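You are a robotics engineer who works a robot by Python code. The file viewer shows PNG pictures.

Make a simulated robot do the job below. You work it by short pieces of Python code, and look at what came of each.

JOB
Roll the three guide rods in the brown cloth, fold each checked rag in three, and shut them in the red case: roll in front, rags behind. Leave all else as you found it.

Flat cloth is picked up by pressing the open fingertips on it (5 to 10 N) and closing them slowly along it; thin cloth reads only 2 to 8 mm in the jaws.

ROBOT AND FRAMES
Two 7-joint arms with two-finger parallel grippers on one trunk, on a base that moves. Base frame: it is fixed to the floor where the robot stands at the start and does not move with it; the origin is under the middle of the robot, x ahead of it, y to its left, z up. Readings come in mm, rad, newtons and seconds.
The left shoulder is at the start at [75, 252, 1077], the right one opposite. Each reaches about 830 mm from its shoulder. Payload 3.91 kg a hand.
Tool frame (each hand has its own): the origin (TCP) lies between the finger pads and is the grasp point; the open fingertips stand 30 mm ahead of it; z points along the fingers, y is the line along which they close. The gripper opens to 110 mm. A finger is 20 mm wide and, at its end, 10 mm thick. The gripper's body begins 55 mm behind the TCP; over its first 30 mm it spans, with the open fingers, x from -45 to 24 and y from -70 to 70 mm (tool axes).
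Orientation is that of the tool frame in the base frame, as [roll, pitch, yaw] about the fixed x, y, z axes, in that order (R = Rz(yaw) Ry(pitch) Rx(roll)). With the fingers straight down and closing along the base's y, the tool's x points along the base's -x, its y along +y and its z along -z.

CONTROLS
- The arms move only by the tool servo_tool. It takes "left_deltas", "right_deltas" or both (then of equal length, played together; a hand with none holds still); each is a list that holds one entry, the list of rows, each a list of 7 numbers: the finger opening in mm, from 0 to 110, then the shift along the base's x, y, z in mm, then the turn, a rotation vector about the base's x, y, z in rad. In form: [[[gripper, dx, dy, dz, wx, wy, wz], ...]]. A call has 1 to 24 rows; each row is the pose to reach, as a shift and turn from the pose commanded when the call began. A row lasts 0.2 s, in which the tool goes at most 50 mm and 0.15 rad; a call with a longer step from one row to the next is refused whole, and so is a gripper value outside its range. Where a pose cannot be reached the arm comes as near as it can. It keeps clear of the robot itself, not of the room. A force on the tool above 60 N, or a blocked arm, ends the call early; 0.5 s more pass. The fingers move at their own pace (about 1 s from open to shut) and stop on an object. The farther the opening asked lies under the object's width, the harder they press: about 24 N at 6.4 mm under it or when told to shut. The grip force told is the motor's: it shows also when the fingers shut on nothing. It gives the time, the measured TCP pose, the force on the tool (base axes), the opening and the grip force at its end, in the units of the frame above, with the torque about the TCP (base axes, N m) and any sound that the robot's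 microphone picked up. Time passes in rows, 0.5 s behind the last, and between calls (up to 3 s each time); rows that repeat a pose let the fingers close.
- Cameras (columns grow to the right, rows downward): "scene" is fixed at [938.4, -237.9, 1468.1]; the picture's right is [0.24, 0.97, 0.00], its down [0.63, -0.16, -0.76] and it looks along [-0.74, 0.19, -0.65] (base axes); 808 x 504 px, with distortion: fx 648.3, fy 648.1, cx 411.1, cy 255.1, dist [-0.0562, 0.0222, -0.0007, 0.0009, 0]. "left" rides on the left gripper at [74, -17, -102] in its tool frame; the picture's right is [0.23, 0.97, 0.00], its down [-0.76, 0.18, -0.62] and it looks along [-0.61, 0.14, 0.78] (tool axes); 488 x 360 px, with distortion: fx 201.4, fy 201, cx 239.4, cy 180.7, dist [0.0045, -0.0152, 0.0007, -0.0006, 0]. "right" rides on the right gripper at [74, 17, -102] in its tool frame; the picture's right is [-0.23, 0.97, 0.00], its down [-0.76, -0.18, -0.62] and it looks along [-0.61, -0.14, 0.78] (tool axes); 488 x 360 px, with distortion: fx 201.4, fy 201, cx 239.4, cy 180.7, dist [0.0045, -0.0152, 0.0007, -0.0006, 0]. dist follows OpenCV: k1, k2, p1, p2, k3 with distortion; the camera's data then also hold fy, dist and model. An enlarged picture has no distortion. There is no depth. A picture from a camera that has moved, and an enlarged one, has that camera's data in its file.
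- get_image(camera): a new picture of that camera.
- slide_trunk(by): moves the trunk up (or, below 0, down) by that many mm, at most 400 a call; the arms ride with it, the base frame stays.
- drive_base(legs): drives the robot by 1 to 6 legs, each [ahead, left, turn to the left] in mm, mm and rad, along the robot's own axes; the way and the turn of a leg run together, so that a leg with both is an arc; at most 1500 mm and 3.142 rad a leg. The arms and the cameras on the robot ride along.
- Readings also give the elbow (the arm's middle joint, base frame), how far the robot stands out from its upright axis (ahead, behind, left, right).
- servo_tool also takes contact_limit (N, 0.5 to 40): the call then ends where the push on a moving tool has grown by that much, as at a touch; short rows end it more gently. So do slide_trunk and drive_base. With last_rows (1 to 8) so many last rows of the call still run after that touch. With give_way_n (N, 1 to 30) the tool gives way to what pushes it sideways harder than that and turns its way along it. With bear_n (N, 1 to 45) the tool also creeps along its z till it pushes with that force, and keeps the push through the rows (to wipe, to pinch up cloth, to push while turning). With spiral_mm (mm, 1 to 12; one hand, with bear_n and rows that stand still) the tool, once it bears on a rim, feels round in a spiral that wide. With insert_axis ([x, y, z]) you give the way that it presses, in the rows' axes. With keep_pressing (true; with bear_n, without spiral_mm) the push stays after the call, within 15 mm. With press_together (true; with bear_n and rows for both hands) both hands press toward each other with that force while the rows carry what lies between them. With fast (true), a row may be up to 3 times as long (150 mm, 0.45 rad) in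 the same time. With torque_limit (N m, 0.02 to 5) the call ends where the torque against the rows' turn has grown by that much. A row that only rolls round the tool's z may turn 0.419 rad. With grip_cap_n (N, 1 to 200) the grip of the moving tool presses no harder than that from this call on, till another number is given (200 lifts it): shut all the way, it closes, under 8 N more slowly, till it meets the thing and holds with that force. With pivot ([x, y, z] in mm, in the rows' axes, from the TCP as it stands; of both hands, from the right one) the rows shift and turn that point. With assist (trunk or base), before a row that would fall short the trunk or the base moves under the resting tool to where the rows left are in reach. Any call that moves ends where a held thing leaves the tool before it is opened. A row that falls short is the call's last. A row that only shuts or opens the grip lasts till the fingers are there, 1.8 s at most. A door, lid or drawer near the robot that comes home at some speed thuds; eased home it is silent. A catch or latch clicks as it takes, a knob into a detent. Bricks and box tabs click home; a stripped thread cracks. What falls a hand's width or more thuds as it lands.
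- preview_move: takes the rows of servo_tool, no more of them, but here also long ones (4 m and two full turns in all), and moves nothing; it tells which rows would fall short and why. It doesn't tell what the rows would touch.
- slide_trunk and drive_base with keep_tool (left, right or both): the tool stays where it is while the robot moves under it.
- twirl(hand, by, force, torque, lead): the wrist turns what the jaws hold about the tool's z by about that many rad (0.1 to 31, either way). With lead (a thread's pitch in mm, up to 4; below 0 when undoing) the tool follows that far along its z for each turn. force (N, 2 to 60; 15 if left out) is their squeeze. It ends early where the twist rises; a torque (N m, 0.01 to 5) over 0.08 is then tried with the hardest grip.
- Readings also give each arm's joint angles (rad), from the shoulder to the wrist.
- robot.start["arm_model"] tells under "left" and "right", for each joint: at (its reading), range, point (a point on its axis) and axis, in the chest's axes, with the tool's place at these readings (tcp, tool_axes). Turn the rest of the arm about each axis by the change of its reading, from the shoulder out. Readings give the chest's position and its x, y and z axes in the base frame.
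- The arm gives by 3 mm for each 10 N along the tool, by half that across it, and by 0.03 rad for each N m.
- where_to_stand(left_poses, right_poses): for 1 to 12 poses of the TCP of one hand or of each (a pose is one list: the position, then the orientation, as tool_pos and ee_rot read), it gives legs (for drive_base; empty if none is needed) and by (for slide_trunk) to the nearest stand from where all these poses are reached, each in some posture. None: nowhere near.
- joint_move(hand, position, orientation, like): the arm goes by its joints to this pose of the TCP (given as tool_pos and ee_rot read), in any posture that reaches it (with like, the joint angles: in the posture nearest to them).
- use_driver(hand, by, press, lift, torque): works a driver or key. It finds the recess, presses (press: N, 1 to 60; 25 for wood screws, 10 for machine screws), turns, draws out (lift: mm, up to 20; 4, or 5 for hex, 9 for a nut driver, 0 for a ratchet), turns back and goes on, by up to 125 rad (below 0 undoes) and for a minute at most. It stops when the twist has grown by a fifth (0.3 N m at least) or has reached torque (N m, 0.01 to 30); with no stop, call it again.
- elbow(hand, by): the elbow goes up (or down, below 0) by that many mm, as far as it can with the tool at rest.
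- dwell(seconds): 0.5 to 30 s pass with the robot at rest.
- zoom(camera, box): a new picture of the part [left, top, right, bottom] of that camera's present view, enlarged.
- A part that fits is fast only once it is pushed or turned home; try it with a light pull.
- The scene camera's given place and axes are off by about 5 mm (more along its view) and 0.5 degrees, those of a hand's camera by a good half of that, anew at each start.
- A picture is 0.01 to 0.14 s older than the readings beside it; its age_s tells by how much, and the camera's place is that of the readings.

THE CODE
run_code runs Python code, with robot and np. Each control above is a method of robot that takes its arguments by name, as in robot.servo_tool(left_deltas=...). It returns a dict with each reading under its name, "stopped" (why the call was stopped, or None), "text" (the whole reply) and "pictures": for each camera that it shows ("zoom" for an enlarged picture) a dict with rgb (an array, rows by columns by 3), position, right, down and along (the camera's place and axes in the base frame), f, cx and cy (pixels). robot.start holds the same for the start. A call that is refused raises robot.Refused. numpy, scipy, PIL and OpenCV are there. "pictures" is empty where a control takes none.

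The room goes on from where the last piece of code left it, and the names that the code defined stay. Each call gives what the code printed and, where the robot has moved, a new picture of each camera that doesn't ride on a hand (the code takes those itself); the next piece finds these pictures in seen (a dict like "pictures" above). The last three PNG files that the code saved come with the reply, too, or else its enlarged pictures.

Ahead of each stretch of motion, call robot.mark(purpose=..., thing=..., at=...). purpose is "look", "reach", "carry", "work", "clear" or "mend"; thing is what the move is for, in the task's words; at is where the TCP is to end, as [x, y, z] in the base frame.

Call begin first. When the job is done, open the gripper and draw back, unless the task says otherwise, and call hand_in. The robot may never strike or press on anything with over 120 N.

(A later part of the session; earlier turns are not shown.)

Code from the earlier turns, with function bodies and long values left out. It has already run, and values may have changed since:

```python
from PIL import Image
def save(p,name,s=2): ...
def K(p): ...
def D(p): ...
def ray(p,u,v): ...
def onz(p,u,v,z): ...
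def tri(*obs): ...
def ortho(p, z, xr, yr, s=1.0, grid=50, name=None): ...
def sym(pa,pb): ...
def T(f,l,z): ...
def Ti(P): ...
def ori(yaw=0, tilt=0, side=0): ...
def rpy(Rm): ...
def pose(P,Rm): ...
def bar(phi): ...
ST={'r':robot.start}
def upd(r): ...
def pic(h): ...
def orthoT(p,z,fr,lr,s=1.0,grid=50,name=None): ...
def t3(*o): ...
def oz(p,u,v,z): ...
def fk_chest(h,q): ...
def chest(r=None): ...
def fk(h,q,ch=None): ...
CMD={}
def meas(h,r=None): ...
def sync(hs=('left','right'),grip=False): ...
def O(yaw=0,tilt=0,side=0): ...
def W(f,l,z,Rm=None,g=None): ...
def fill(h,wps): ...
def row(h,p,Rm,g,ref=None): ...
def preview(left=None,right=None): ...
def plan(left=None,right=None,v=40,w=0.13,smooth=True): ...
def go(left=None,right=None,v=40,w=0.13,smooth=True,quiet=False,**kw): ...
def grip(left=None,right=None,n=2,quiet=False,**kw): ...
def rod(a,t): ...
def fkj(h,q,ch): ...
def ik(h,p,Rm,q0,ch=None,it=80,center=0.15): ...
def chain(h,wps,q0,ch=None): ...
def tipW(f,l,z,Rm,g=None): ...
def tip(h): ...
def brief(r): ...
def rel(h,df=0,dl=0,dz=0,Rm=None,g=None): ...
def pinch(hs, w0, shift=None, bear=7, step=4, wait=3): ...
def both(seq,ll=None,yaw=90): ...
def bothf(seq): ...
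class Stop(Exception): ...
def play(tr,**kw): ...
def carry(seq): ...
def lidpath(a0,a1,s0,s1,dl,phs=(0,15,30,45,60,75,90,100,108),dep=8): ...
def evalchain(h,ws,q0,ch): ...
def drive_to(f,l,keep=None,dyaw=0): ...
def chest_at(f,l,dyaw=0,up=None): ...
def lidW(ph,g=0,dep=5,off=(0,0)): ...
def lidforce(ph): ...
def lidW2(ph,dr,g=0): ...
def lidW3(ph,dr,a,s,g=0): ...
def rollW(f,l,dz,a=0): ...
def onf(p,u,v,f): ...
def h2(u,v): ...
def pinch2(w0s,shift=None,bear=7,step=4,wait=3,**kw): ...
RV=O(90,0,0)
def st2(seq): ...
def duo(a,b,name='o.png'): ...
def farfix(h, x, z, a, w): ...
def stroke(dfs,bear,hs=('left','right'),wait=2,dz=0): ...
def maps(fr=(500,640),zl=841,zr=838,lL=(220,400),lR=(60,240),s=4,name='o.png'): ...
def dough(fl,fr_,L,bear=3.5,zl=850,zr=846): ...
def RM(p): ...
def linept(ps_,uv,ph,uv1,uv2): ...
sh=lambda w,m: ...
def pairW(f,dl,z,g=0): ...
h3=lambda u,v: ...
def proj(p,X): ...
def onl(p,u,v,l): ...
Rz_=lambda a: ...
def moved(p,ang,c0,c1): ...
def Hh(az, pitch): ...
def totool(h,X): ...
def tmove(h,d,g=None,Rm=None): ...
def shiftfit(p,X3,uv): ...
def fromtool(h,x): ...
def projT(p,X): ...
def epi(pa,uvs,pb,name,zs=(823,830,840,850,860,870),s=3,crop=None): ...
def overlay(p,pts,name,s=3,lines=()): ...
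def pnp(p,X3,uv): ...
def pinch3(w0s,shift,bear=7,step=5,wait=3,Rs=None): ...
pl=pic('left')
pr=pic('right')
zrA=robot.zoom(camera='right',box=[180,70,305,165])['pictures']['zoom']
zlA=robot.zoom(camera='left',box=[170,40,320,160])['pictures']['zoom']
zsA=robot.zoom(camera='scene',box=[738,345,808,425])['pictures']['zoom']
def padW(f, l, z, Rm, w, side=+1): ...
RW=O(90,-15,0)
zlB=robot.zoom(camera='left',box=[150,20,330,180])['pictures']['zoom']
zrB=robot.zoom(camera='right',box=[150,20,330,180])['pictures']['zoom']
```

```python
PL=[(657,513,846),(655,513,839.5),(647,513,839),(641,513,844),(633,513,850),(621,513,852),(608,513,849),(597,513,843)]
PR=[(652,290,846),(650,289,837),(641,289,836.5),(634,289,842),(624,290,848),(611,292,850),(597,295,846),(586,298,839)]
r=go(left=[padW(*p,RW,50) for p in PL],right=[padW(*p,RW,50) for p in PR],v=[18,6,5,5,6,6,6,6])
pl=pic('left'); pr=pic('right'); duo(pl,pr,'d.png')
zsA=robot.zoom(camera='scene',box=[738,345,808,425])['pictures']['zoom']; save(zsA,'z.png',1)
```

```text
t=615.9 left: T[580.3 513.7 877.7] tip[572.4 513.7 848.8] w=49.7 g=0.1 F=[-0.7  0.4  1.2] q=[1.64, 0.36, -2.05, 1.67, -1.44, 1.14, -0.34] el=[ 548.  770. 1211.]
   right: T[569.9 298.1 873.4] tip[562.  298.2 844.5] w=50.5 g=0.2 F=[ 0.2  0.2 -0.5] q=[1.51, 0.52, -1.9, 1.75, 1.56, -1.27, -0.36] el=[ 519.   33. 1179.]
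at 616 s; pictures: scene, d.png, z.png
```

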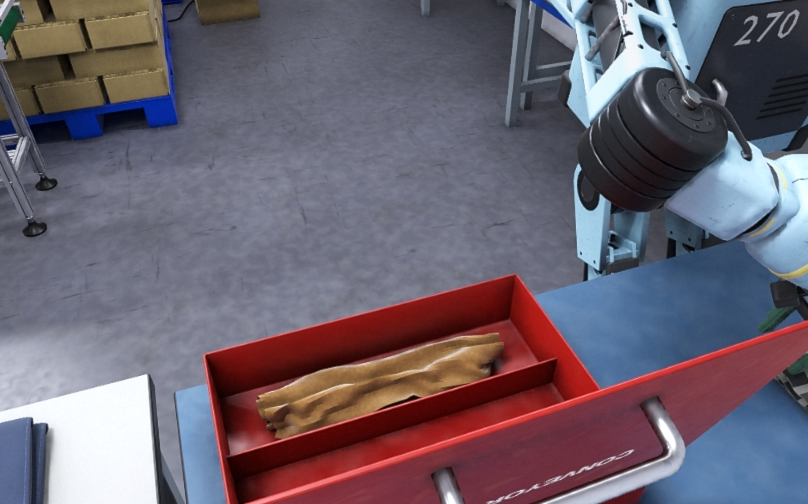

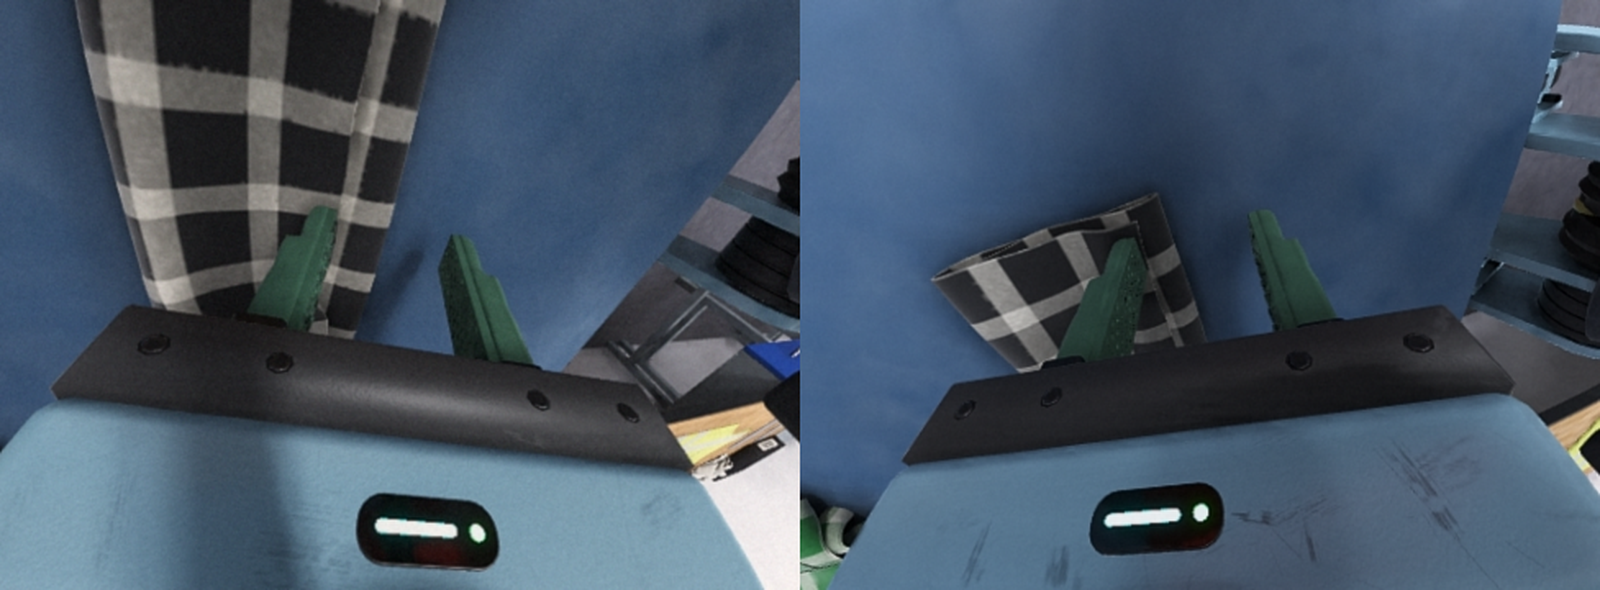

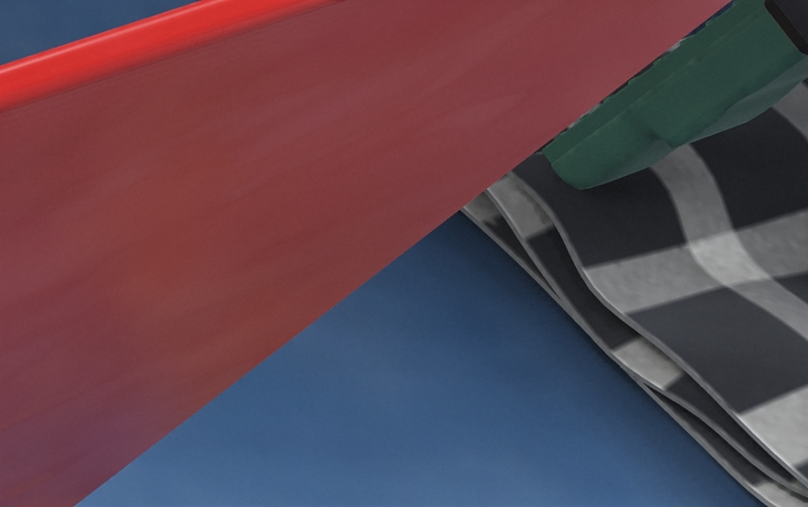

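```python
robot.mark(purpose='reach',thing='folded black rag (both ends)',at=T(640,553,860).tolist())
r=go(left=[tipW(574,516,868,RW,50),tipW(636,553,876,RV,80)],right=[tipW(564,299,865,RW,50),tipW(634,314,873,RV,80)],v=[12,20])
pl=pic('left'); pr=pic('right'); duo(pl,pr,'d.png')
a=orthoT(pr,832,(540,700),(250,420),4,grid=10); b=orthoT(pl,838,(540,700),(470,620),4,grid=10)
Image.fromarray(np.hstack([b,a])).save('o.png')
```

```text
t=617.3 left: T[636.5 553.5 905.7] tip[636.4 553.4 875.7] w=79.7 g=0.0 F=[-0.7  0.2  1.4] q=[1.74, 0.48, -2.08, 1.76, -1.65, 1.08, -0.27] el=[ 539.  806. 1244.]
   right: T[634.7 314.2 902.7] tip[634.6 314.2 872.7] w=79.4 g=0.1 F=[-0.  -0.1 -0.1] q=[1.59, 0.48, -1.88, 1.73, 1.38, -1.22, -0.27] el=[ 531.   46. 1202.]
at 617 s; pictures: scene, d.png, o.png
```

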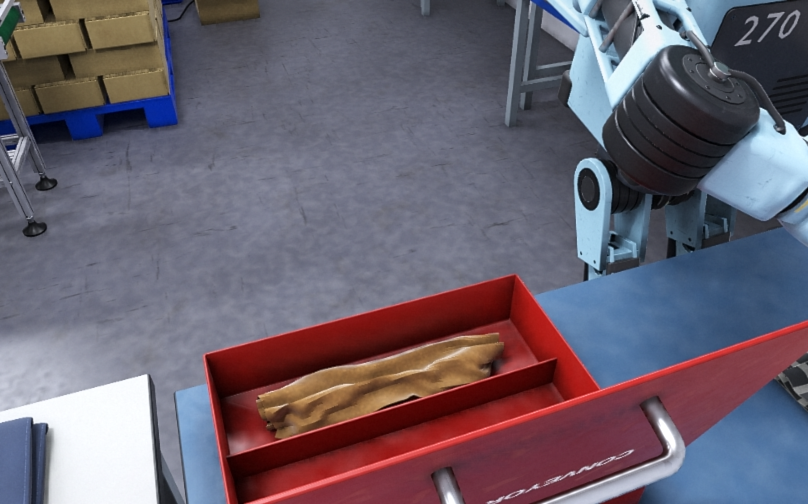

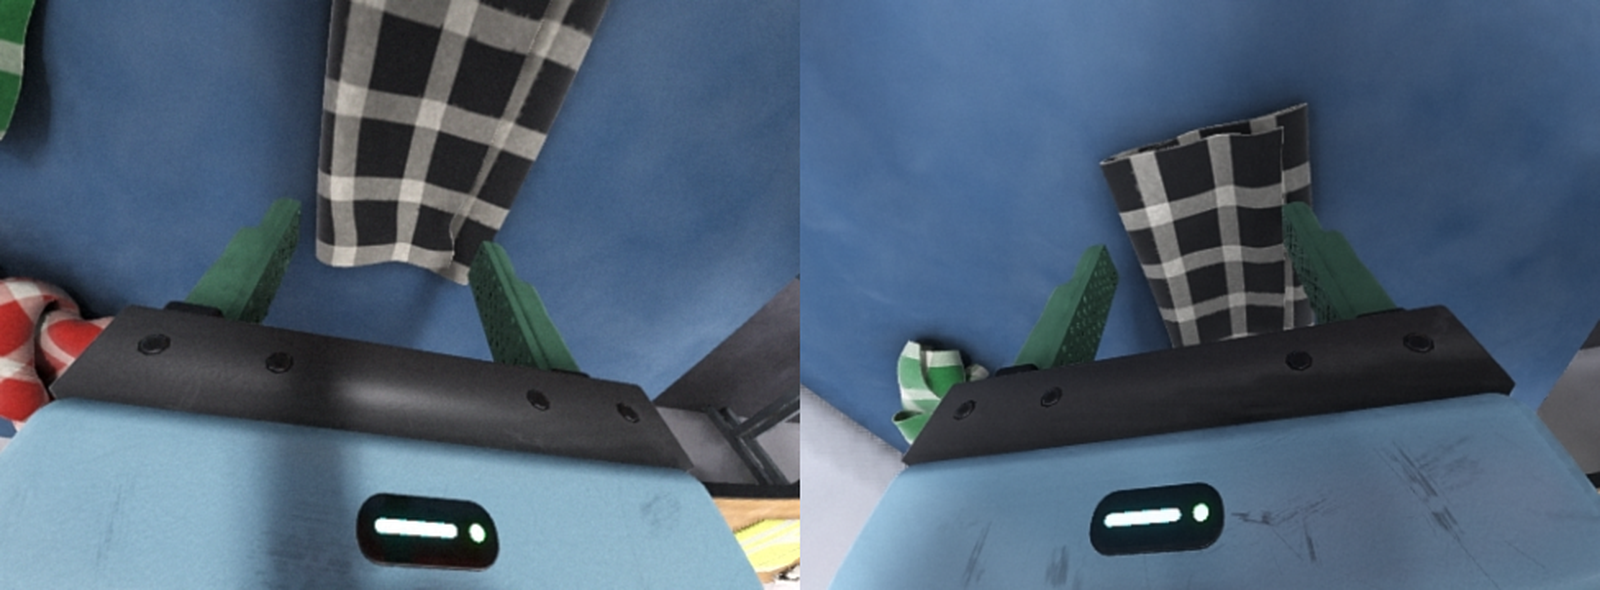

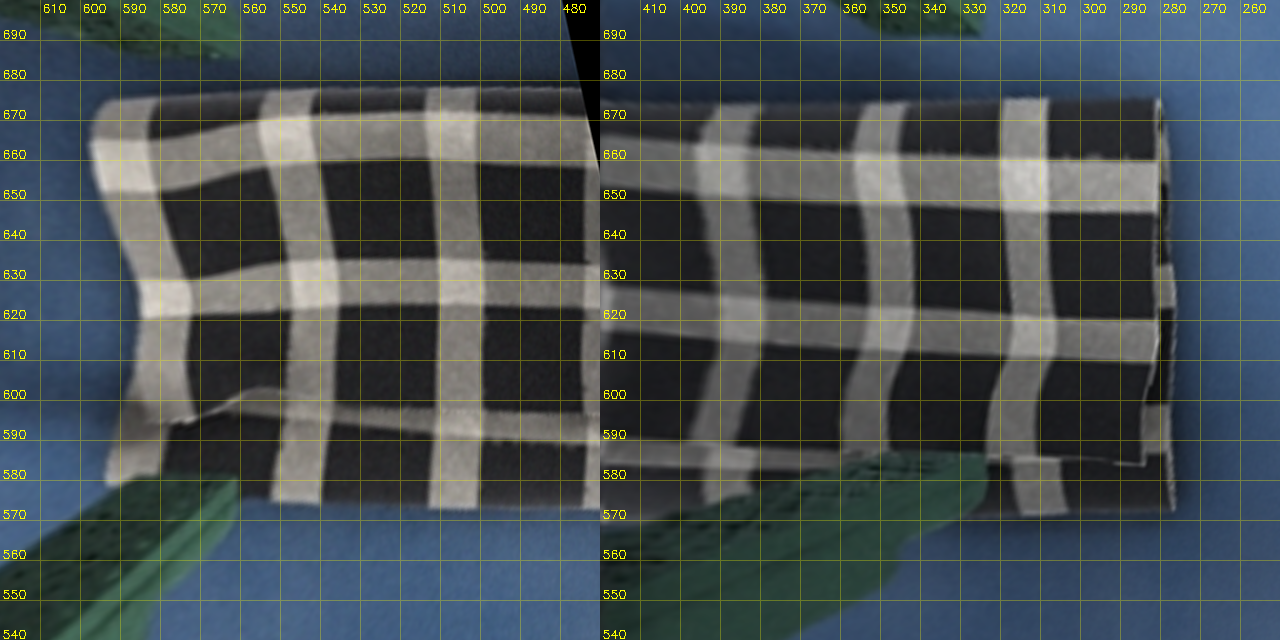

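```python
RLp=O(90,0.2,0); RRp=O(90,-0.2,0)
r=go(left=[tipW(636,548,845,RLp,62),tipW(636,548,829.5,RLp,62)],right=[tipW(631,316,842,RRp,66),tipW(631,316,826,RRp,66)],v=[16,7],quiet=True)
def pinch4(w0s,bear=9,step=6,wait=4,wend=12,shift=None):
    n=int(np.ceil((max(w0s.values())-wend)/step)); tr={}
    for h,w0 in w0s.items():
        ws=[w0]*wait+list(np.linspace(w0,wend,n+1)[1:])
        tr[h]=[(CMD[h][0]+(T(*shift[h])*(w0-w) if shift else 0),CMD[h][1],float(w)) for w in ws]
    r=play(tr,bear_n=bear); brief(r)
    for h in w0s: CMD[h]=(CMD[h][0],tr[h][-1][1],tr[h][-1][2])
    return r
r=pinch4({'left':62,'right':66},wend=16)
zr=robot.zoom(camera='right',box=[150,20,350,190])['pictures']['zoom']; zl=robot.zoom(camera='left',box=[150,20,350,190])['pictures']['zoom']
duo(zl,zr,'d.png')
zsA=robot.zoom(camera='scene',box=[738,345,808,425])['pictures']['zoom']; save(zsA,'z.png',1)
```

```text
t=622.4 left: T[636.8 547.5 859.2] tip[637.  547.5 829.2] w=14.9 g=1.3 F=[0.9 0.1 8. ] q=[1.66, 0.42, -2.12, 1.67, -1.72, 1.0, -0.26] el=[ 543.  789. 1217.]
   right: T[632.8 316.5 853.9] tip[632.7 316.7 823.9] w=15.9 g=5.4 F=[ 1.5  0.  10.5] q=[1.5, 0.44, -1.91, 1.64, 1.32, -1.16, -0.29] el=[ 527.   56. 1173.]
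at 622 s; pictures: scene, d.png, z.png
```

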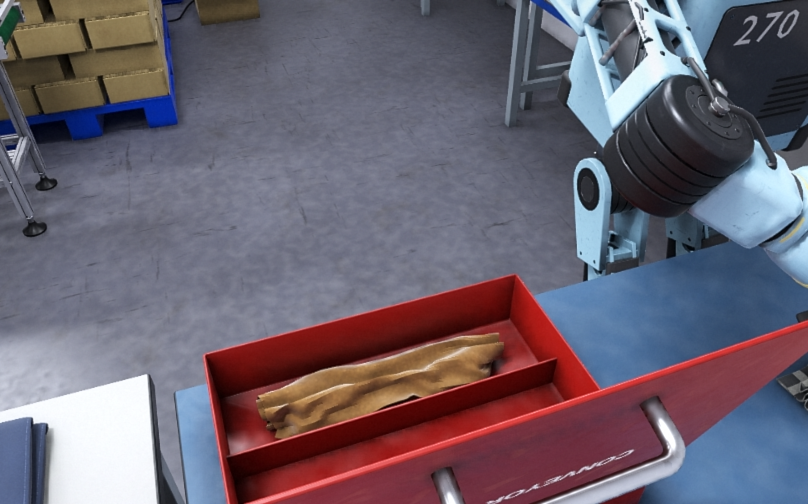

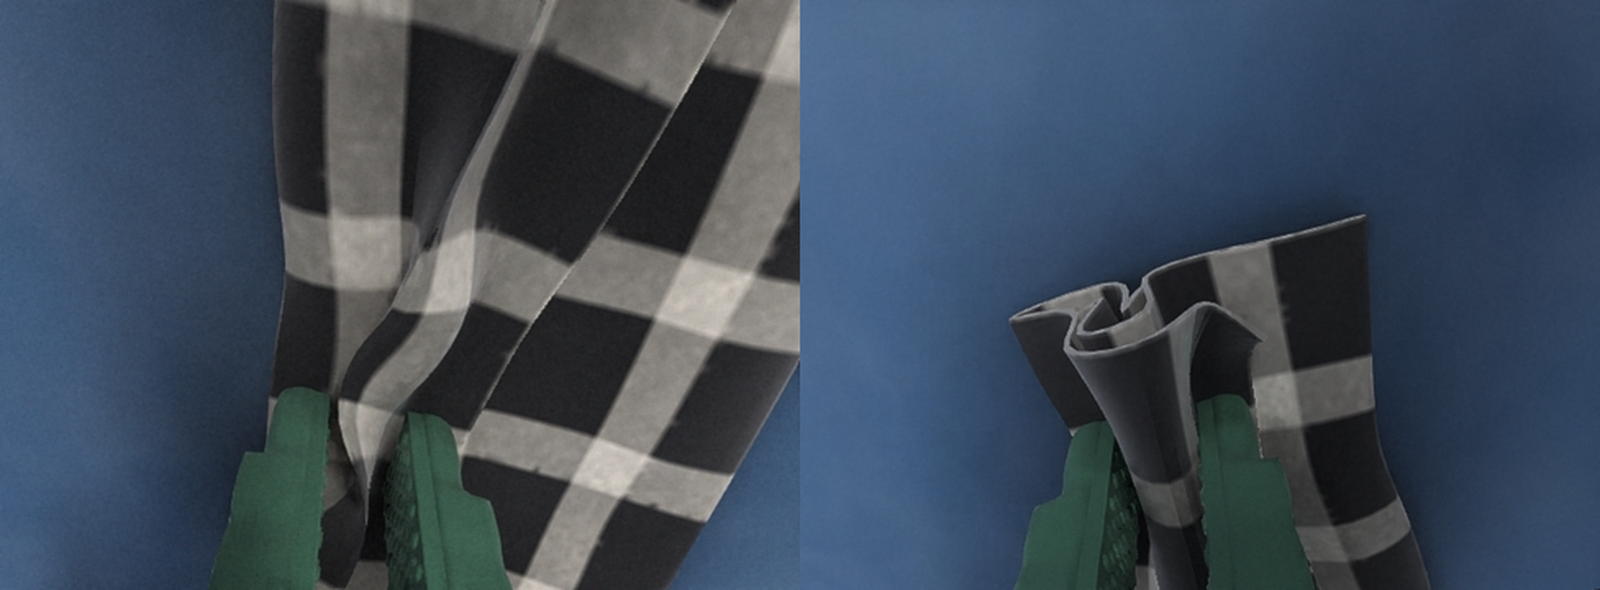

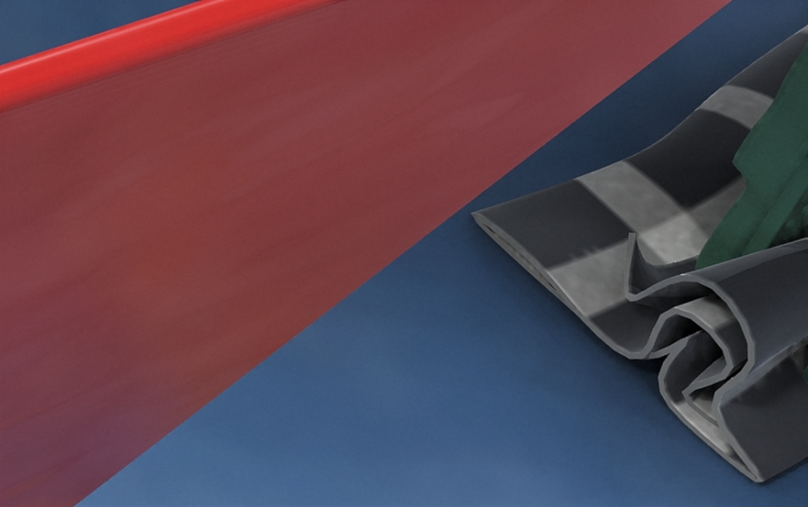

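```python
pl=pic('left'); pr=pic('right')
a=orthoT(pr,826,(540,700),(250,420),4,grid=10); b=orthoT(pl,830,(540,700),(460,620),4,grid=10)
Image.fromarray(np.hstack([b,a])).save('o.png'); duo(pl,pr,'d.png')
```

```text
at 622 s; pictures: o.png, d.png
```

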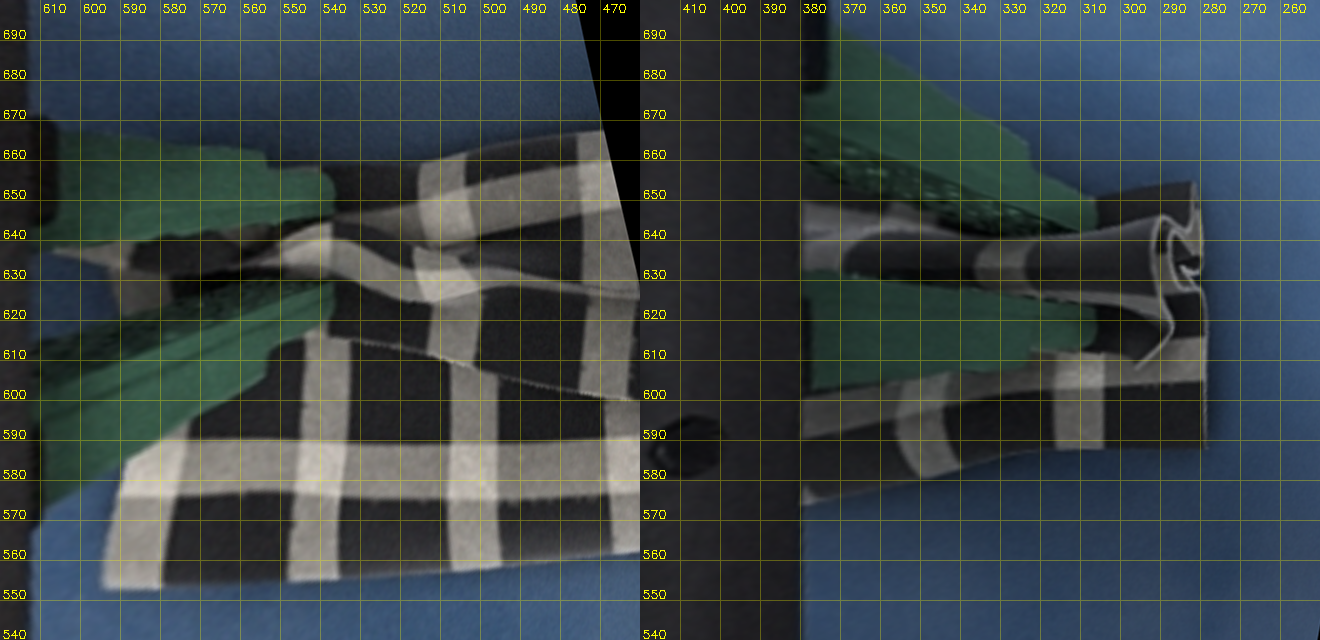

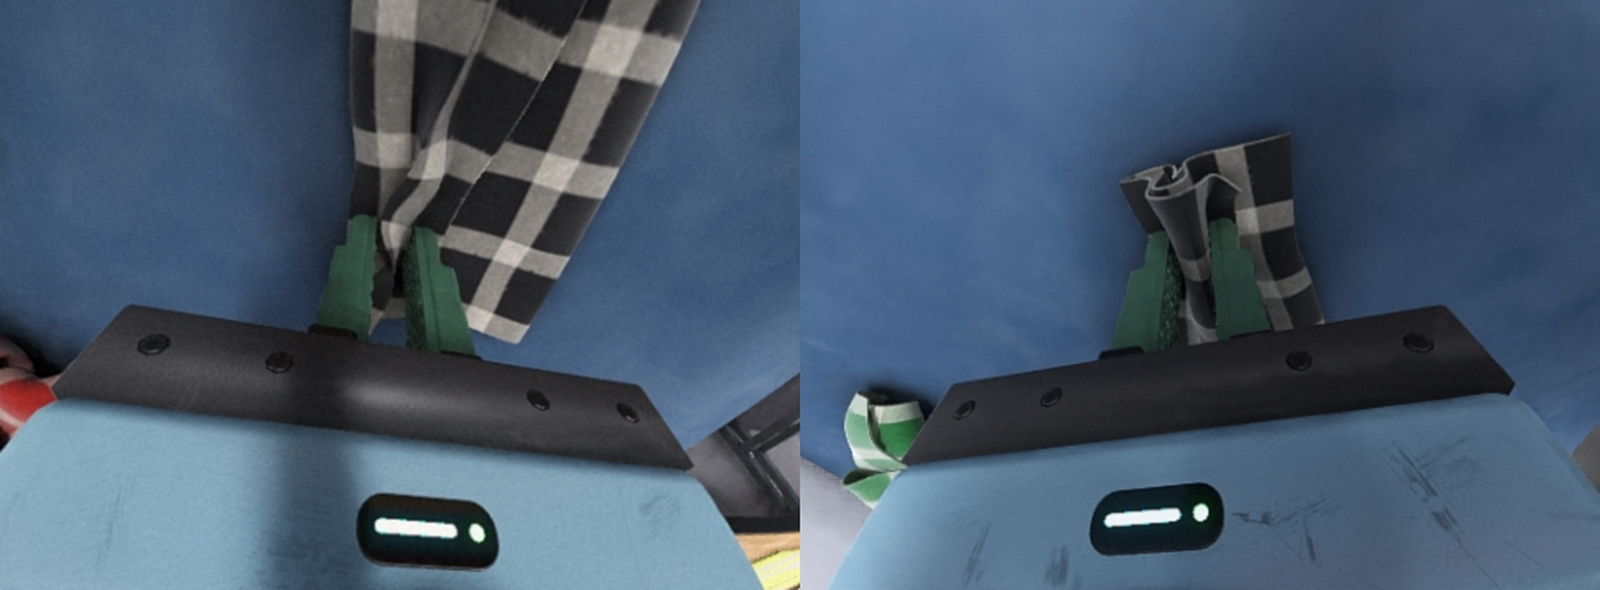

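```python
robot.mark(purpose='mend',thing='left pinch caught only the top flap',at=T(637,548,859).tolist())
print('M before',Ti(ST['r']['left_moment']).round(3),Ti(ST['r']['right_moment']).round(3))
R15=O(90,1.5,0)
tr={'left':[tipW(636.5,547.6,829.2,RLp,float(w)) for w in (22,30,38,46,54,62,66)]+[tipW(636.5,547.6,829.4,R15,66.0)]*4}
r=play(tr,bear_n=8,keep_pressing=True); brief(r); print('M',Ti(r['left_moment']).round(3))
pl=pic('left'); orthoT(pl,830,(540,700),(460,620),4,grid=10,name='o.png'); save(pl,'l.png',2)
```

```text
M before [-0.143 -0.216  0.03 ] [-0.093 -0.021  0.01 ]
t=626.0 left: T[635.1 547.6 858.7] tip[635.8 547.6 828.7] w=65.9 g=0.1 F=[-2.1  0.   7.1] q=[1.66, 0.42, -2.13, 1.69, -1.75, 1.0, -0.23] el=[ 542.  789. 1218.]
   right: T[632.8 316.5 853.9] tip[632.7 316.7 823.9] w=15.9 g=5.2 F=[1.6 0.2 9.2] q=[1.5, 0.44, -1.91, 1.64, 1.32, -1.16, -0.29] el=[ 527.   56. 1173.]
M [-0.138 -0.267 -0.01 ]
at 626 s; pictures: scene, o.png, l.png
```

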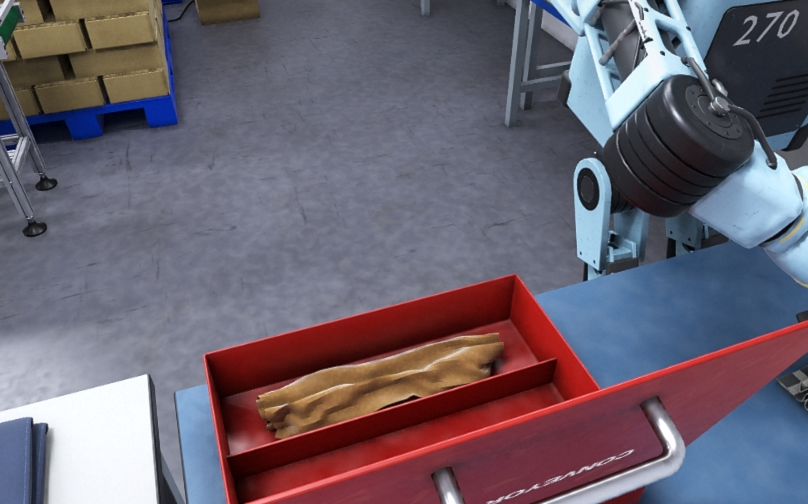

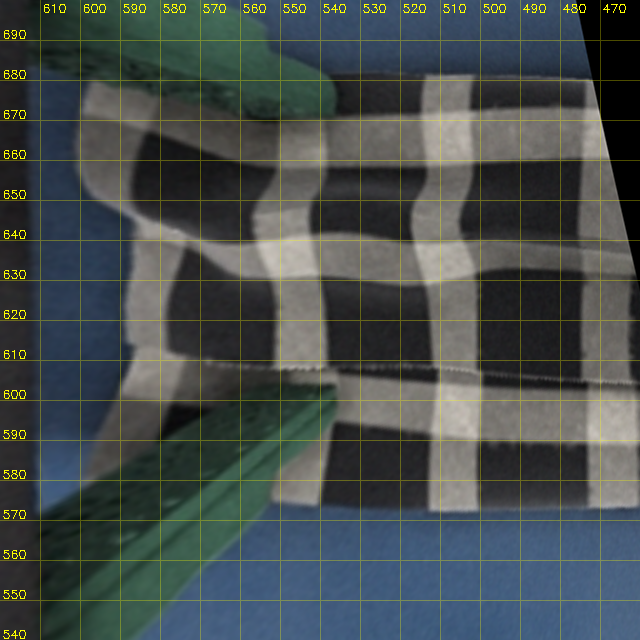

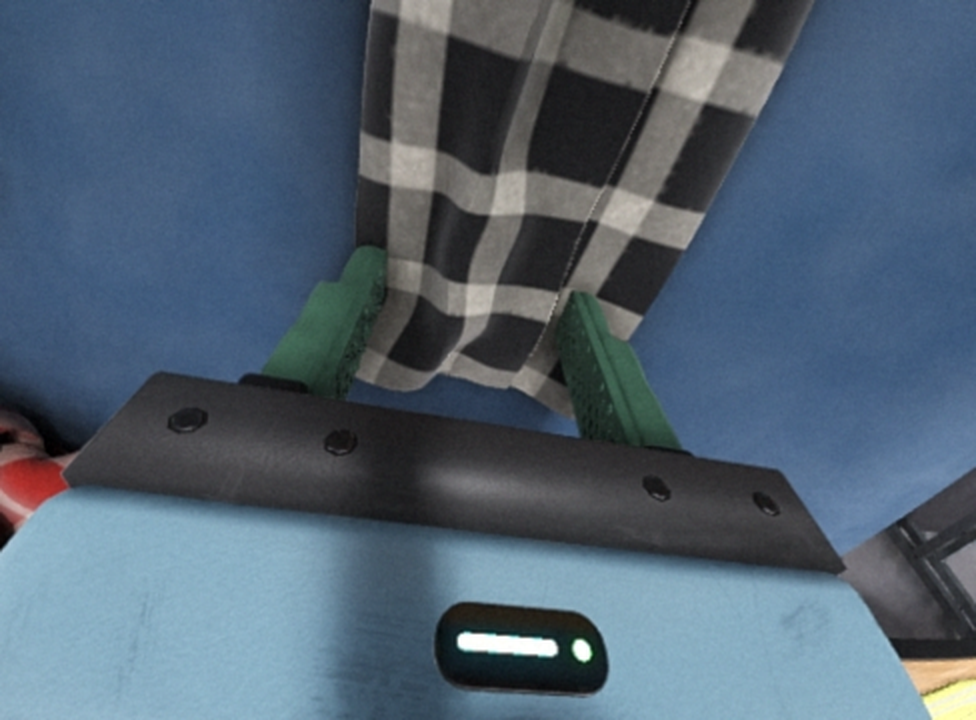

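```python
R33=O(90,3.4,0)
r=play({'left':[tipW(636,547.6,828.3,R33,66.0)]*4},bear_n=9,keep_pressing=True); brief(r)
def share(h,M0,F0,w):
    r=ST['r']; M=Ti(r[h+'_moment'])[1]-M0; Fv=Ti(r[h+'_contact_force'])-np.array(F0)
    rf=(-0.03*Fv[0]-M)/Fv[2]*1000; print(h,'Fz %.1f rf %.1f far share %.2f'%(Fv[2],rf,0.5+0.5*rf/(w/2+4)))
share('left',-0.118,(-0.8,0.2,1.2),66)
```

```text
t=627.0 left: T[634.6 548.  858.6] tip[636.  547.9 828.6] w=65.9 g=0.1 F=[-0.7 -0.   7.8] q=[1.66, 0.43, -2.13, 1.71, -1.78, 0.99, -0.19] el=[ 542.  791. 1218.]
   right: T[632.8 316.5 853.9] tip[632.7 316.7 823.9] w=15.9 g=5.2 F=[1.7 0.  9.9] q=[1.5, 0.44, -1.91, 1.64, 1.32, -1.16, -0.29] el=[ 527.   56. 1173.]
left Fz 6.6 rf -29.5 far share 0.10
at 627 s; pictures: scene
```

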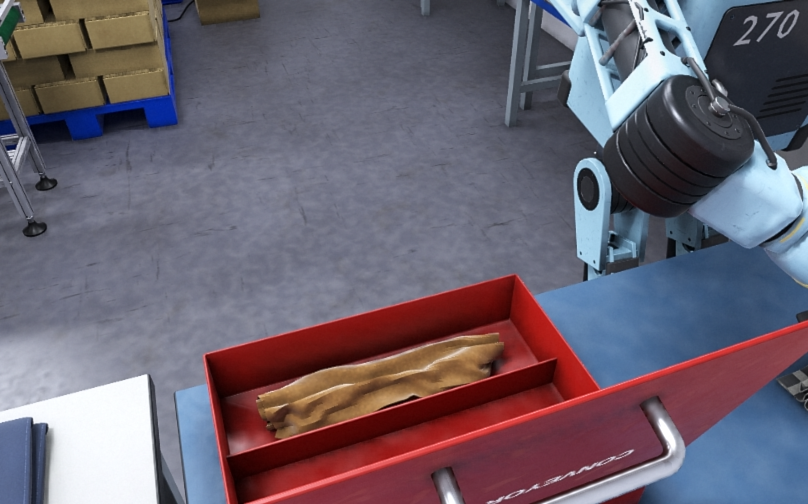

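```python
tr={'left':[tipW(636,547.7,828.4,O(90,t,0),float(w)) for t,w in [(2.2,66),(2.2,66),(2.3,66),(2.4,61),(2.5,55),(2.6,48),(2.8,41),(3.0,34),(3.0,27),(3.0,21),(3.0,16)]]}
r=play(tr,bear_n=9.5); brief(r)
pl=pic('left'); orthoT(pl,830,(540,700),(460,620),4,grid=10,name='o.png'); save(pl,'l.png',2)
```

```text
t=630.0 left: T[635.  547.1 858.9] tip[637.  547.1 829. ] w=15.7 g=1.3 F=[0.3 0.5 8.7] q=[1.67, 0.43, -2.14, 1.72, -1.82, 0.98, -0.16] el=[ 542.  791. 1219.]
   right: T[632.8 316.5 853.9] tip[632.7 316.7 823.9] w=15.9 g=5.3 F=[1.7 0.1 9.6] q=[1.5, 0.44, -1.91, 1.64, 1.32, -1.16, -0.29] el=[ 527.   56. 1173.]
at 630 s; pictures: scene, o.png, l.png
```

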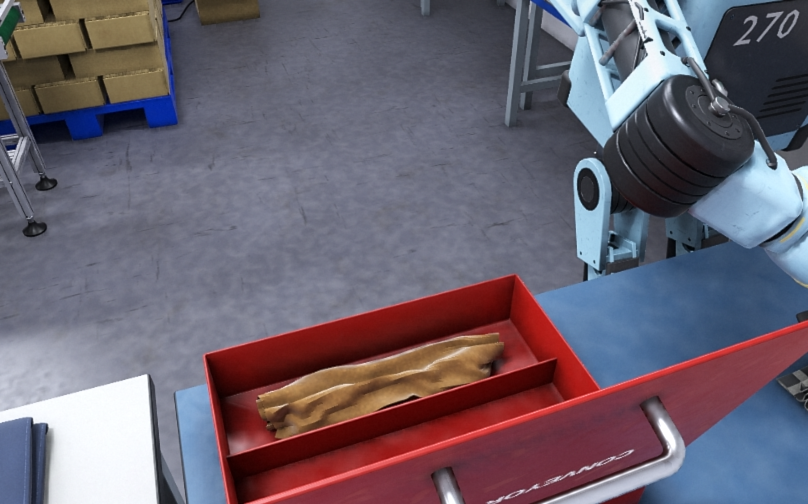

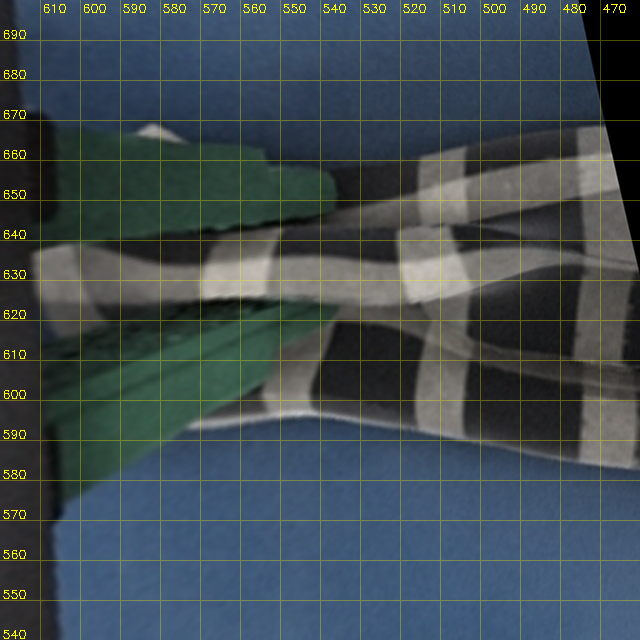

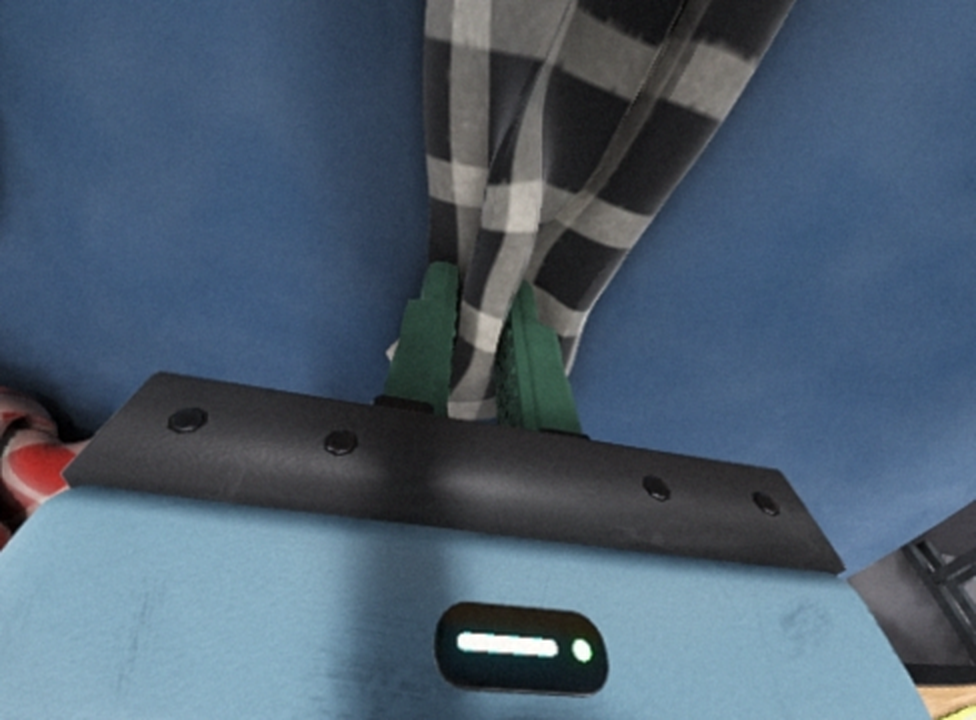

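```python
robot.mark(purpose='carry',thing='folded black rag',at=T(578,-72,866).tolist())
sync()
pL=CMD['left'][0]+T(0,0,0.8); pR=CMD['right'][0]+T(0,0,0.8)
r=play({'left':[(pL,O(90,2,0),g) for g in (10.0,0.0,0.0,0.0)],'right':[(pR,RV,g) for g in (10.0,0.0,0.0,0.0)]},grip_cap_n=12); brief(r)
```

```text
t=631.5 left: T[634.8 546.9 859.2] tip[635.9 546.9 829.2] w=8.1 g=10.8 F=[ 1.3 -0.   9.2] q=[1.66, 0.42, -2.13, 1.7, -1.77, 1.0, -0.2] el=[ 542.  790. 1218.]
   right: T[632.3 317.  854.1] tip[632.4 316.8 824.1] w=14.6 g=11.2 F=[1.6 0.3 7.8] q=[1.5, 0.44, -1.91, 1.65, 1.31, -1.16, -0.27] el=[ 529.   57. 1173.]
at 632 s; pictures: scene
```

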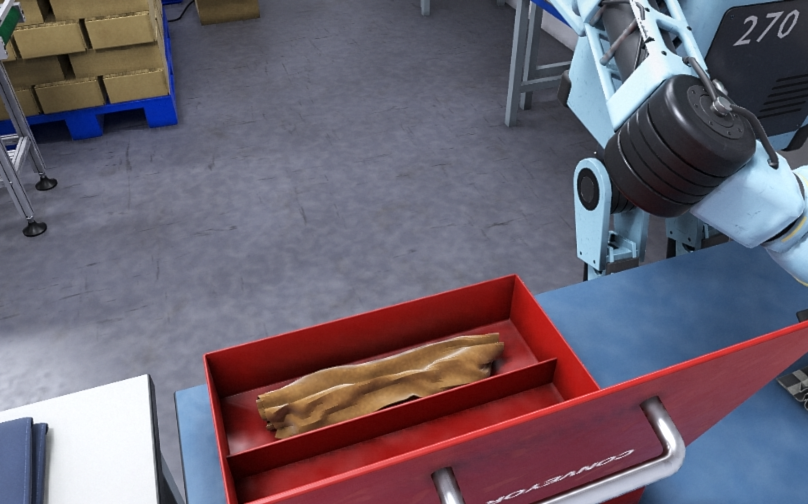

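```python
r=go(left=[tipW(635,547,836,O(90,1,0),0),tipW(630,546,862,RV,0)],right=[tipW(632,317,831,RV,0),tipW(630,318,858,RV,0)],v=[3,8],grip_cap_n=200)
zr=robot.zoom(camera='right',box=[150,20,350,190])['pictures']['zoom']; zl=robot.zoom(camera='left',box=[150,20,350,190])['pictures']['zoom']
duo(zl,zr,'d.png')
zsA=robot.zoom(camera='scene',box=[738,320,808,410])['pictures']['zoom']; save(zsA,'z.png',1)
```

```text
t=633.2 left: T[628.9 546.8 888.1] tip[628.7 547.  858.1] w=7.8 g=10.1 F=[-0.7  0.4  1.1] q=[1.71, 0.45, -2.1, 1.75, -1.69, 1.06, -0.22] el=[ 541.  798. 1234.]
   right: T[628.9 316.8 884.8] tip[629.  316.7 854.8] w=4.9 g=16.5 F=[ 0.1  0.1 -0.6] q=[1.55, 0.46, -1.88, 1.72, 1.34, -1.22, -0.25] el=[ 529.   49. 1189.]
at 633 s; pictures: scene, d.png, z.png
```

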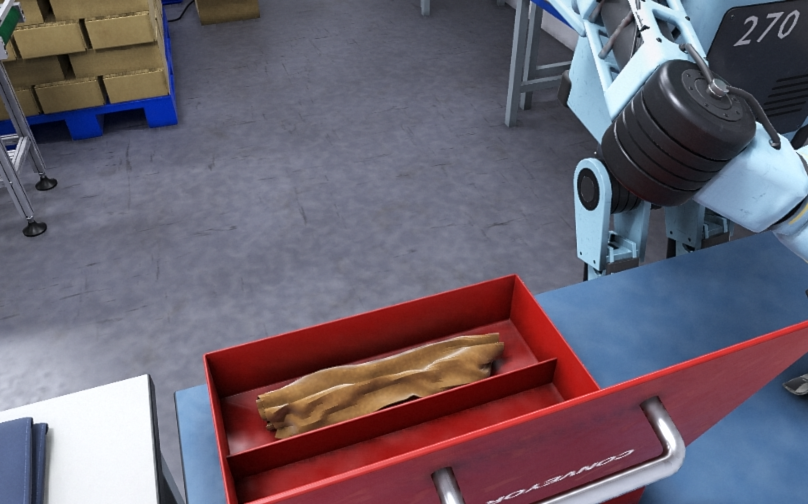

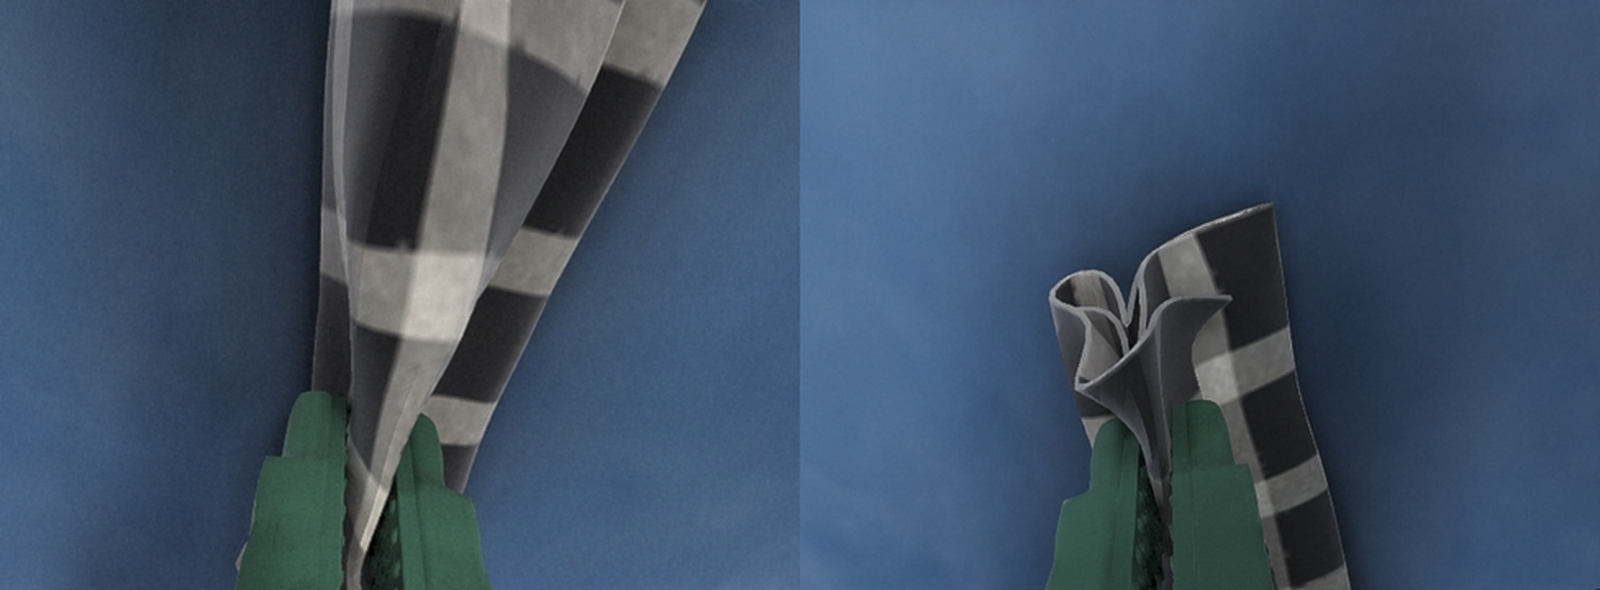

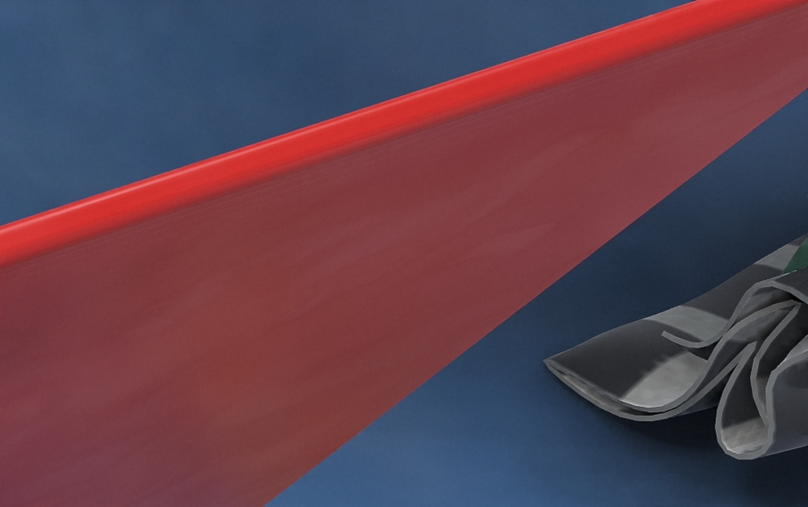

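```python
for ll in (300,270,240):
    print(ll); preview(left=[tipW(600,480,940,RV,0),tipW(580,ll,955,RV,0),tipW(580,ll,838,RV,0)],right=[tipW(600,252,937,RV,0),tipW(580,ll-228,952,RV,0),tipW(580,ll-228,835,RV,0)])
```

```text
300
every row is in reach
270
every row is in reach
240
left hand would fall short: row 3 (row 3: the arm would meet the robot's body; short by 107.0 mm and 0.0 rad; no clear posture reaches the last pose from here; it does with the base 71.0 mm ahead and -71.0 to the left; it does with the tool turned by [-0.332, -0.401, 0.0] rad about the base axes; with assist the robot looks for a place from which the rows are in reach)
at 633 s; pictures: scene
```

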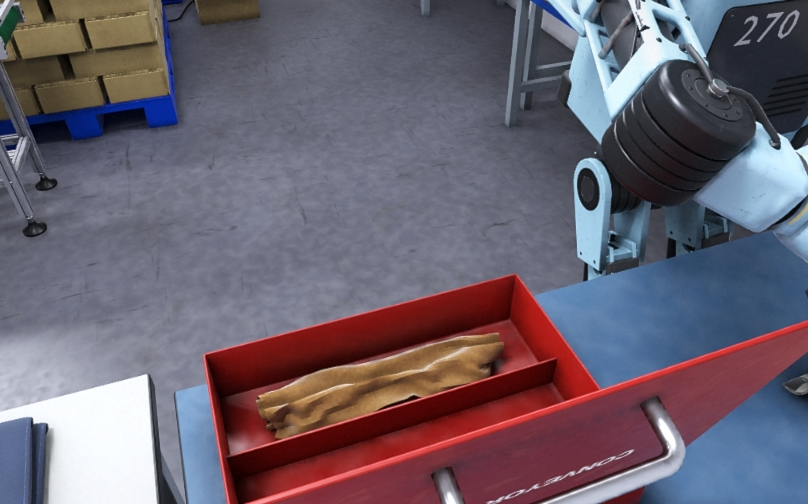

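```python
r=go(left=[tipW(612,500,920,RV,0),tipW(588,314,955,RV,0)],right=[tipW(612,272,917,RV,0),tipW(588,86,952,RV,0)],v=[22,32],quiet=True)
r=drive_to(207,44)
for h in ('left','right'): CMD[h]=(CMD[h][0],CMD[h][1],0.0)
pl=pic('left'); pr=pic('right'); duo(pl,pr,'d.png')
```

```text
base [208.  43.] 0.097 stopped: None
t=640.7 left: T[576.6 -72.8 980.7] tip[576.3 -72.8 950.7] w=7.8 g=10.1 F=[-0.6  0.6  0.9] q=[1.78, -0.12, -1.88, 1.45, -1.47, 1.26, -0.01] el=[ 546.  220. 1261.]
   right: T[ 576.3 -301.8  977.9] tip[ 576.3 -302.   947.9] w=4.9 g=16.5 F=[ 0.2  0.3 -0.4] q=[1.78, 1.18, -1.91, 2.06, 1.44, -1.31, -0.69] el=[ 365. -510. 1251.]
at 641 s; pictures: scene, d.png
```

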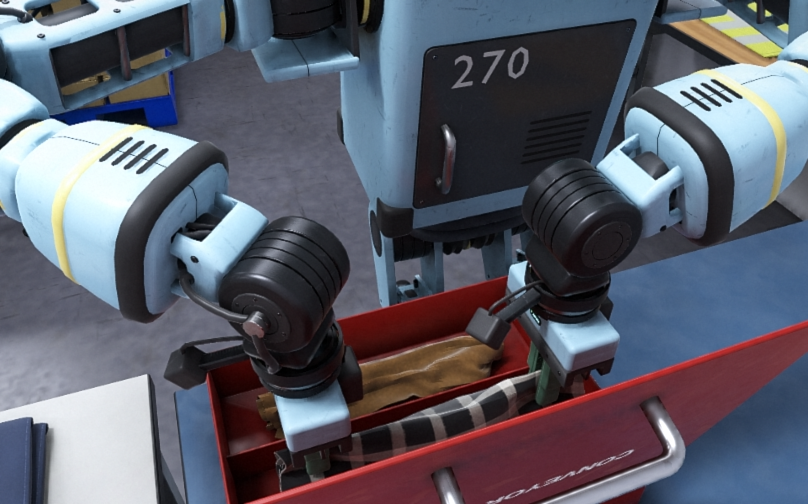

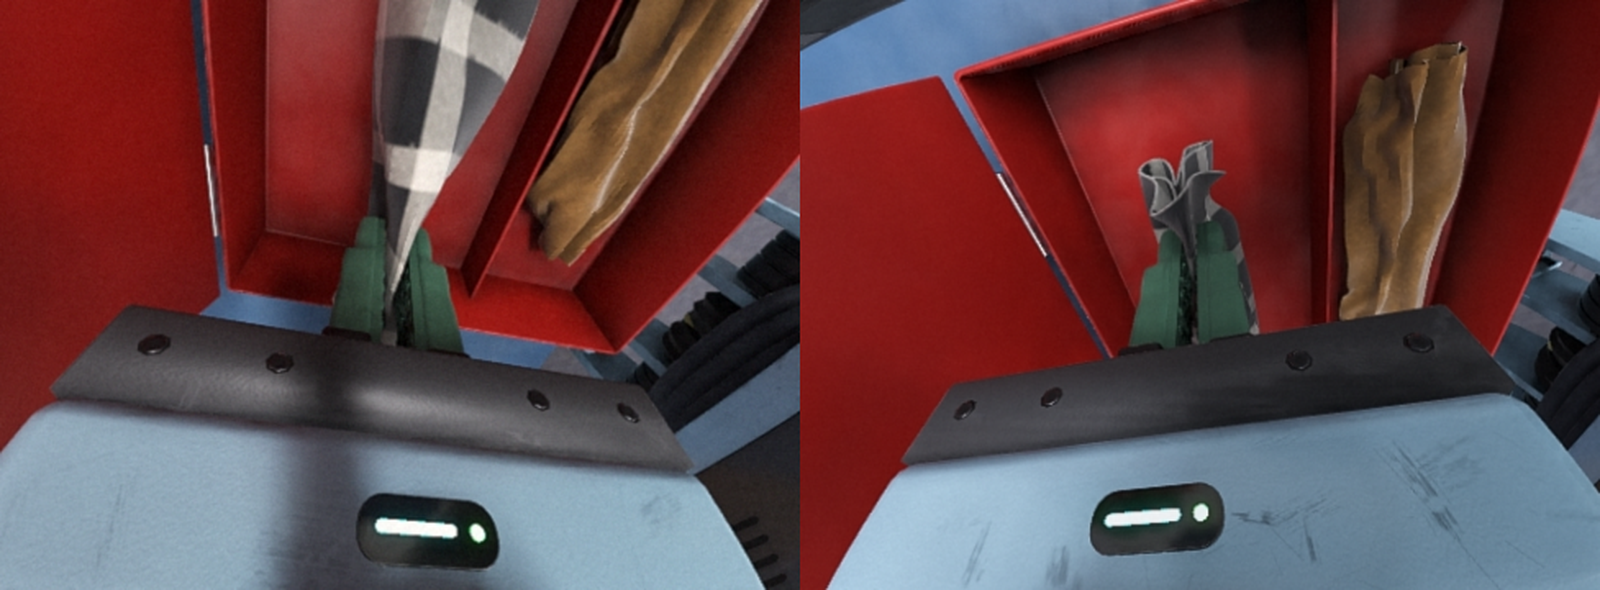

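```python
r=go(left=[tipW(562,-72,866,RV,0)],right=[tipW(562,-301,863,RV,0)],v=18)
zr=robot.zoom(camera='right',box=[150,20,350,190])['pictures']['zoom']; zl=robot.zoom(camera='left',box=[150,20,350,190])['pictures']['zoom']
duo(zl,zr,'d.png')
```

```text
t=642.8 left: T[562.5 -71.2 896.6] tip[562.4 -71.3 866.6] w=7.8 g=9.5 F=[-0.6  0.7  1.1] q=[1.64, -0.16, -2.0, 1.41, -1.59, 1.15, 0.03] el=[ 541.  210. 1212.]
   right: T[ 561.9 -301.   893.7] tip[ 562.  -301.   863.7] w=4.9 g=16.9 F=[ 0.   0.4 -0.2] q=[1.59, 1.14, -1.96, 2.01, 1.28, -1.14, -0.64] el=[ 374. -504. 1220.]
at 643 s; pictures: scene, d.png
```

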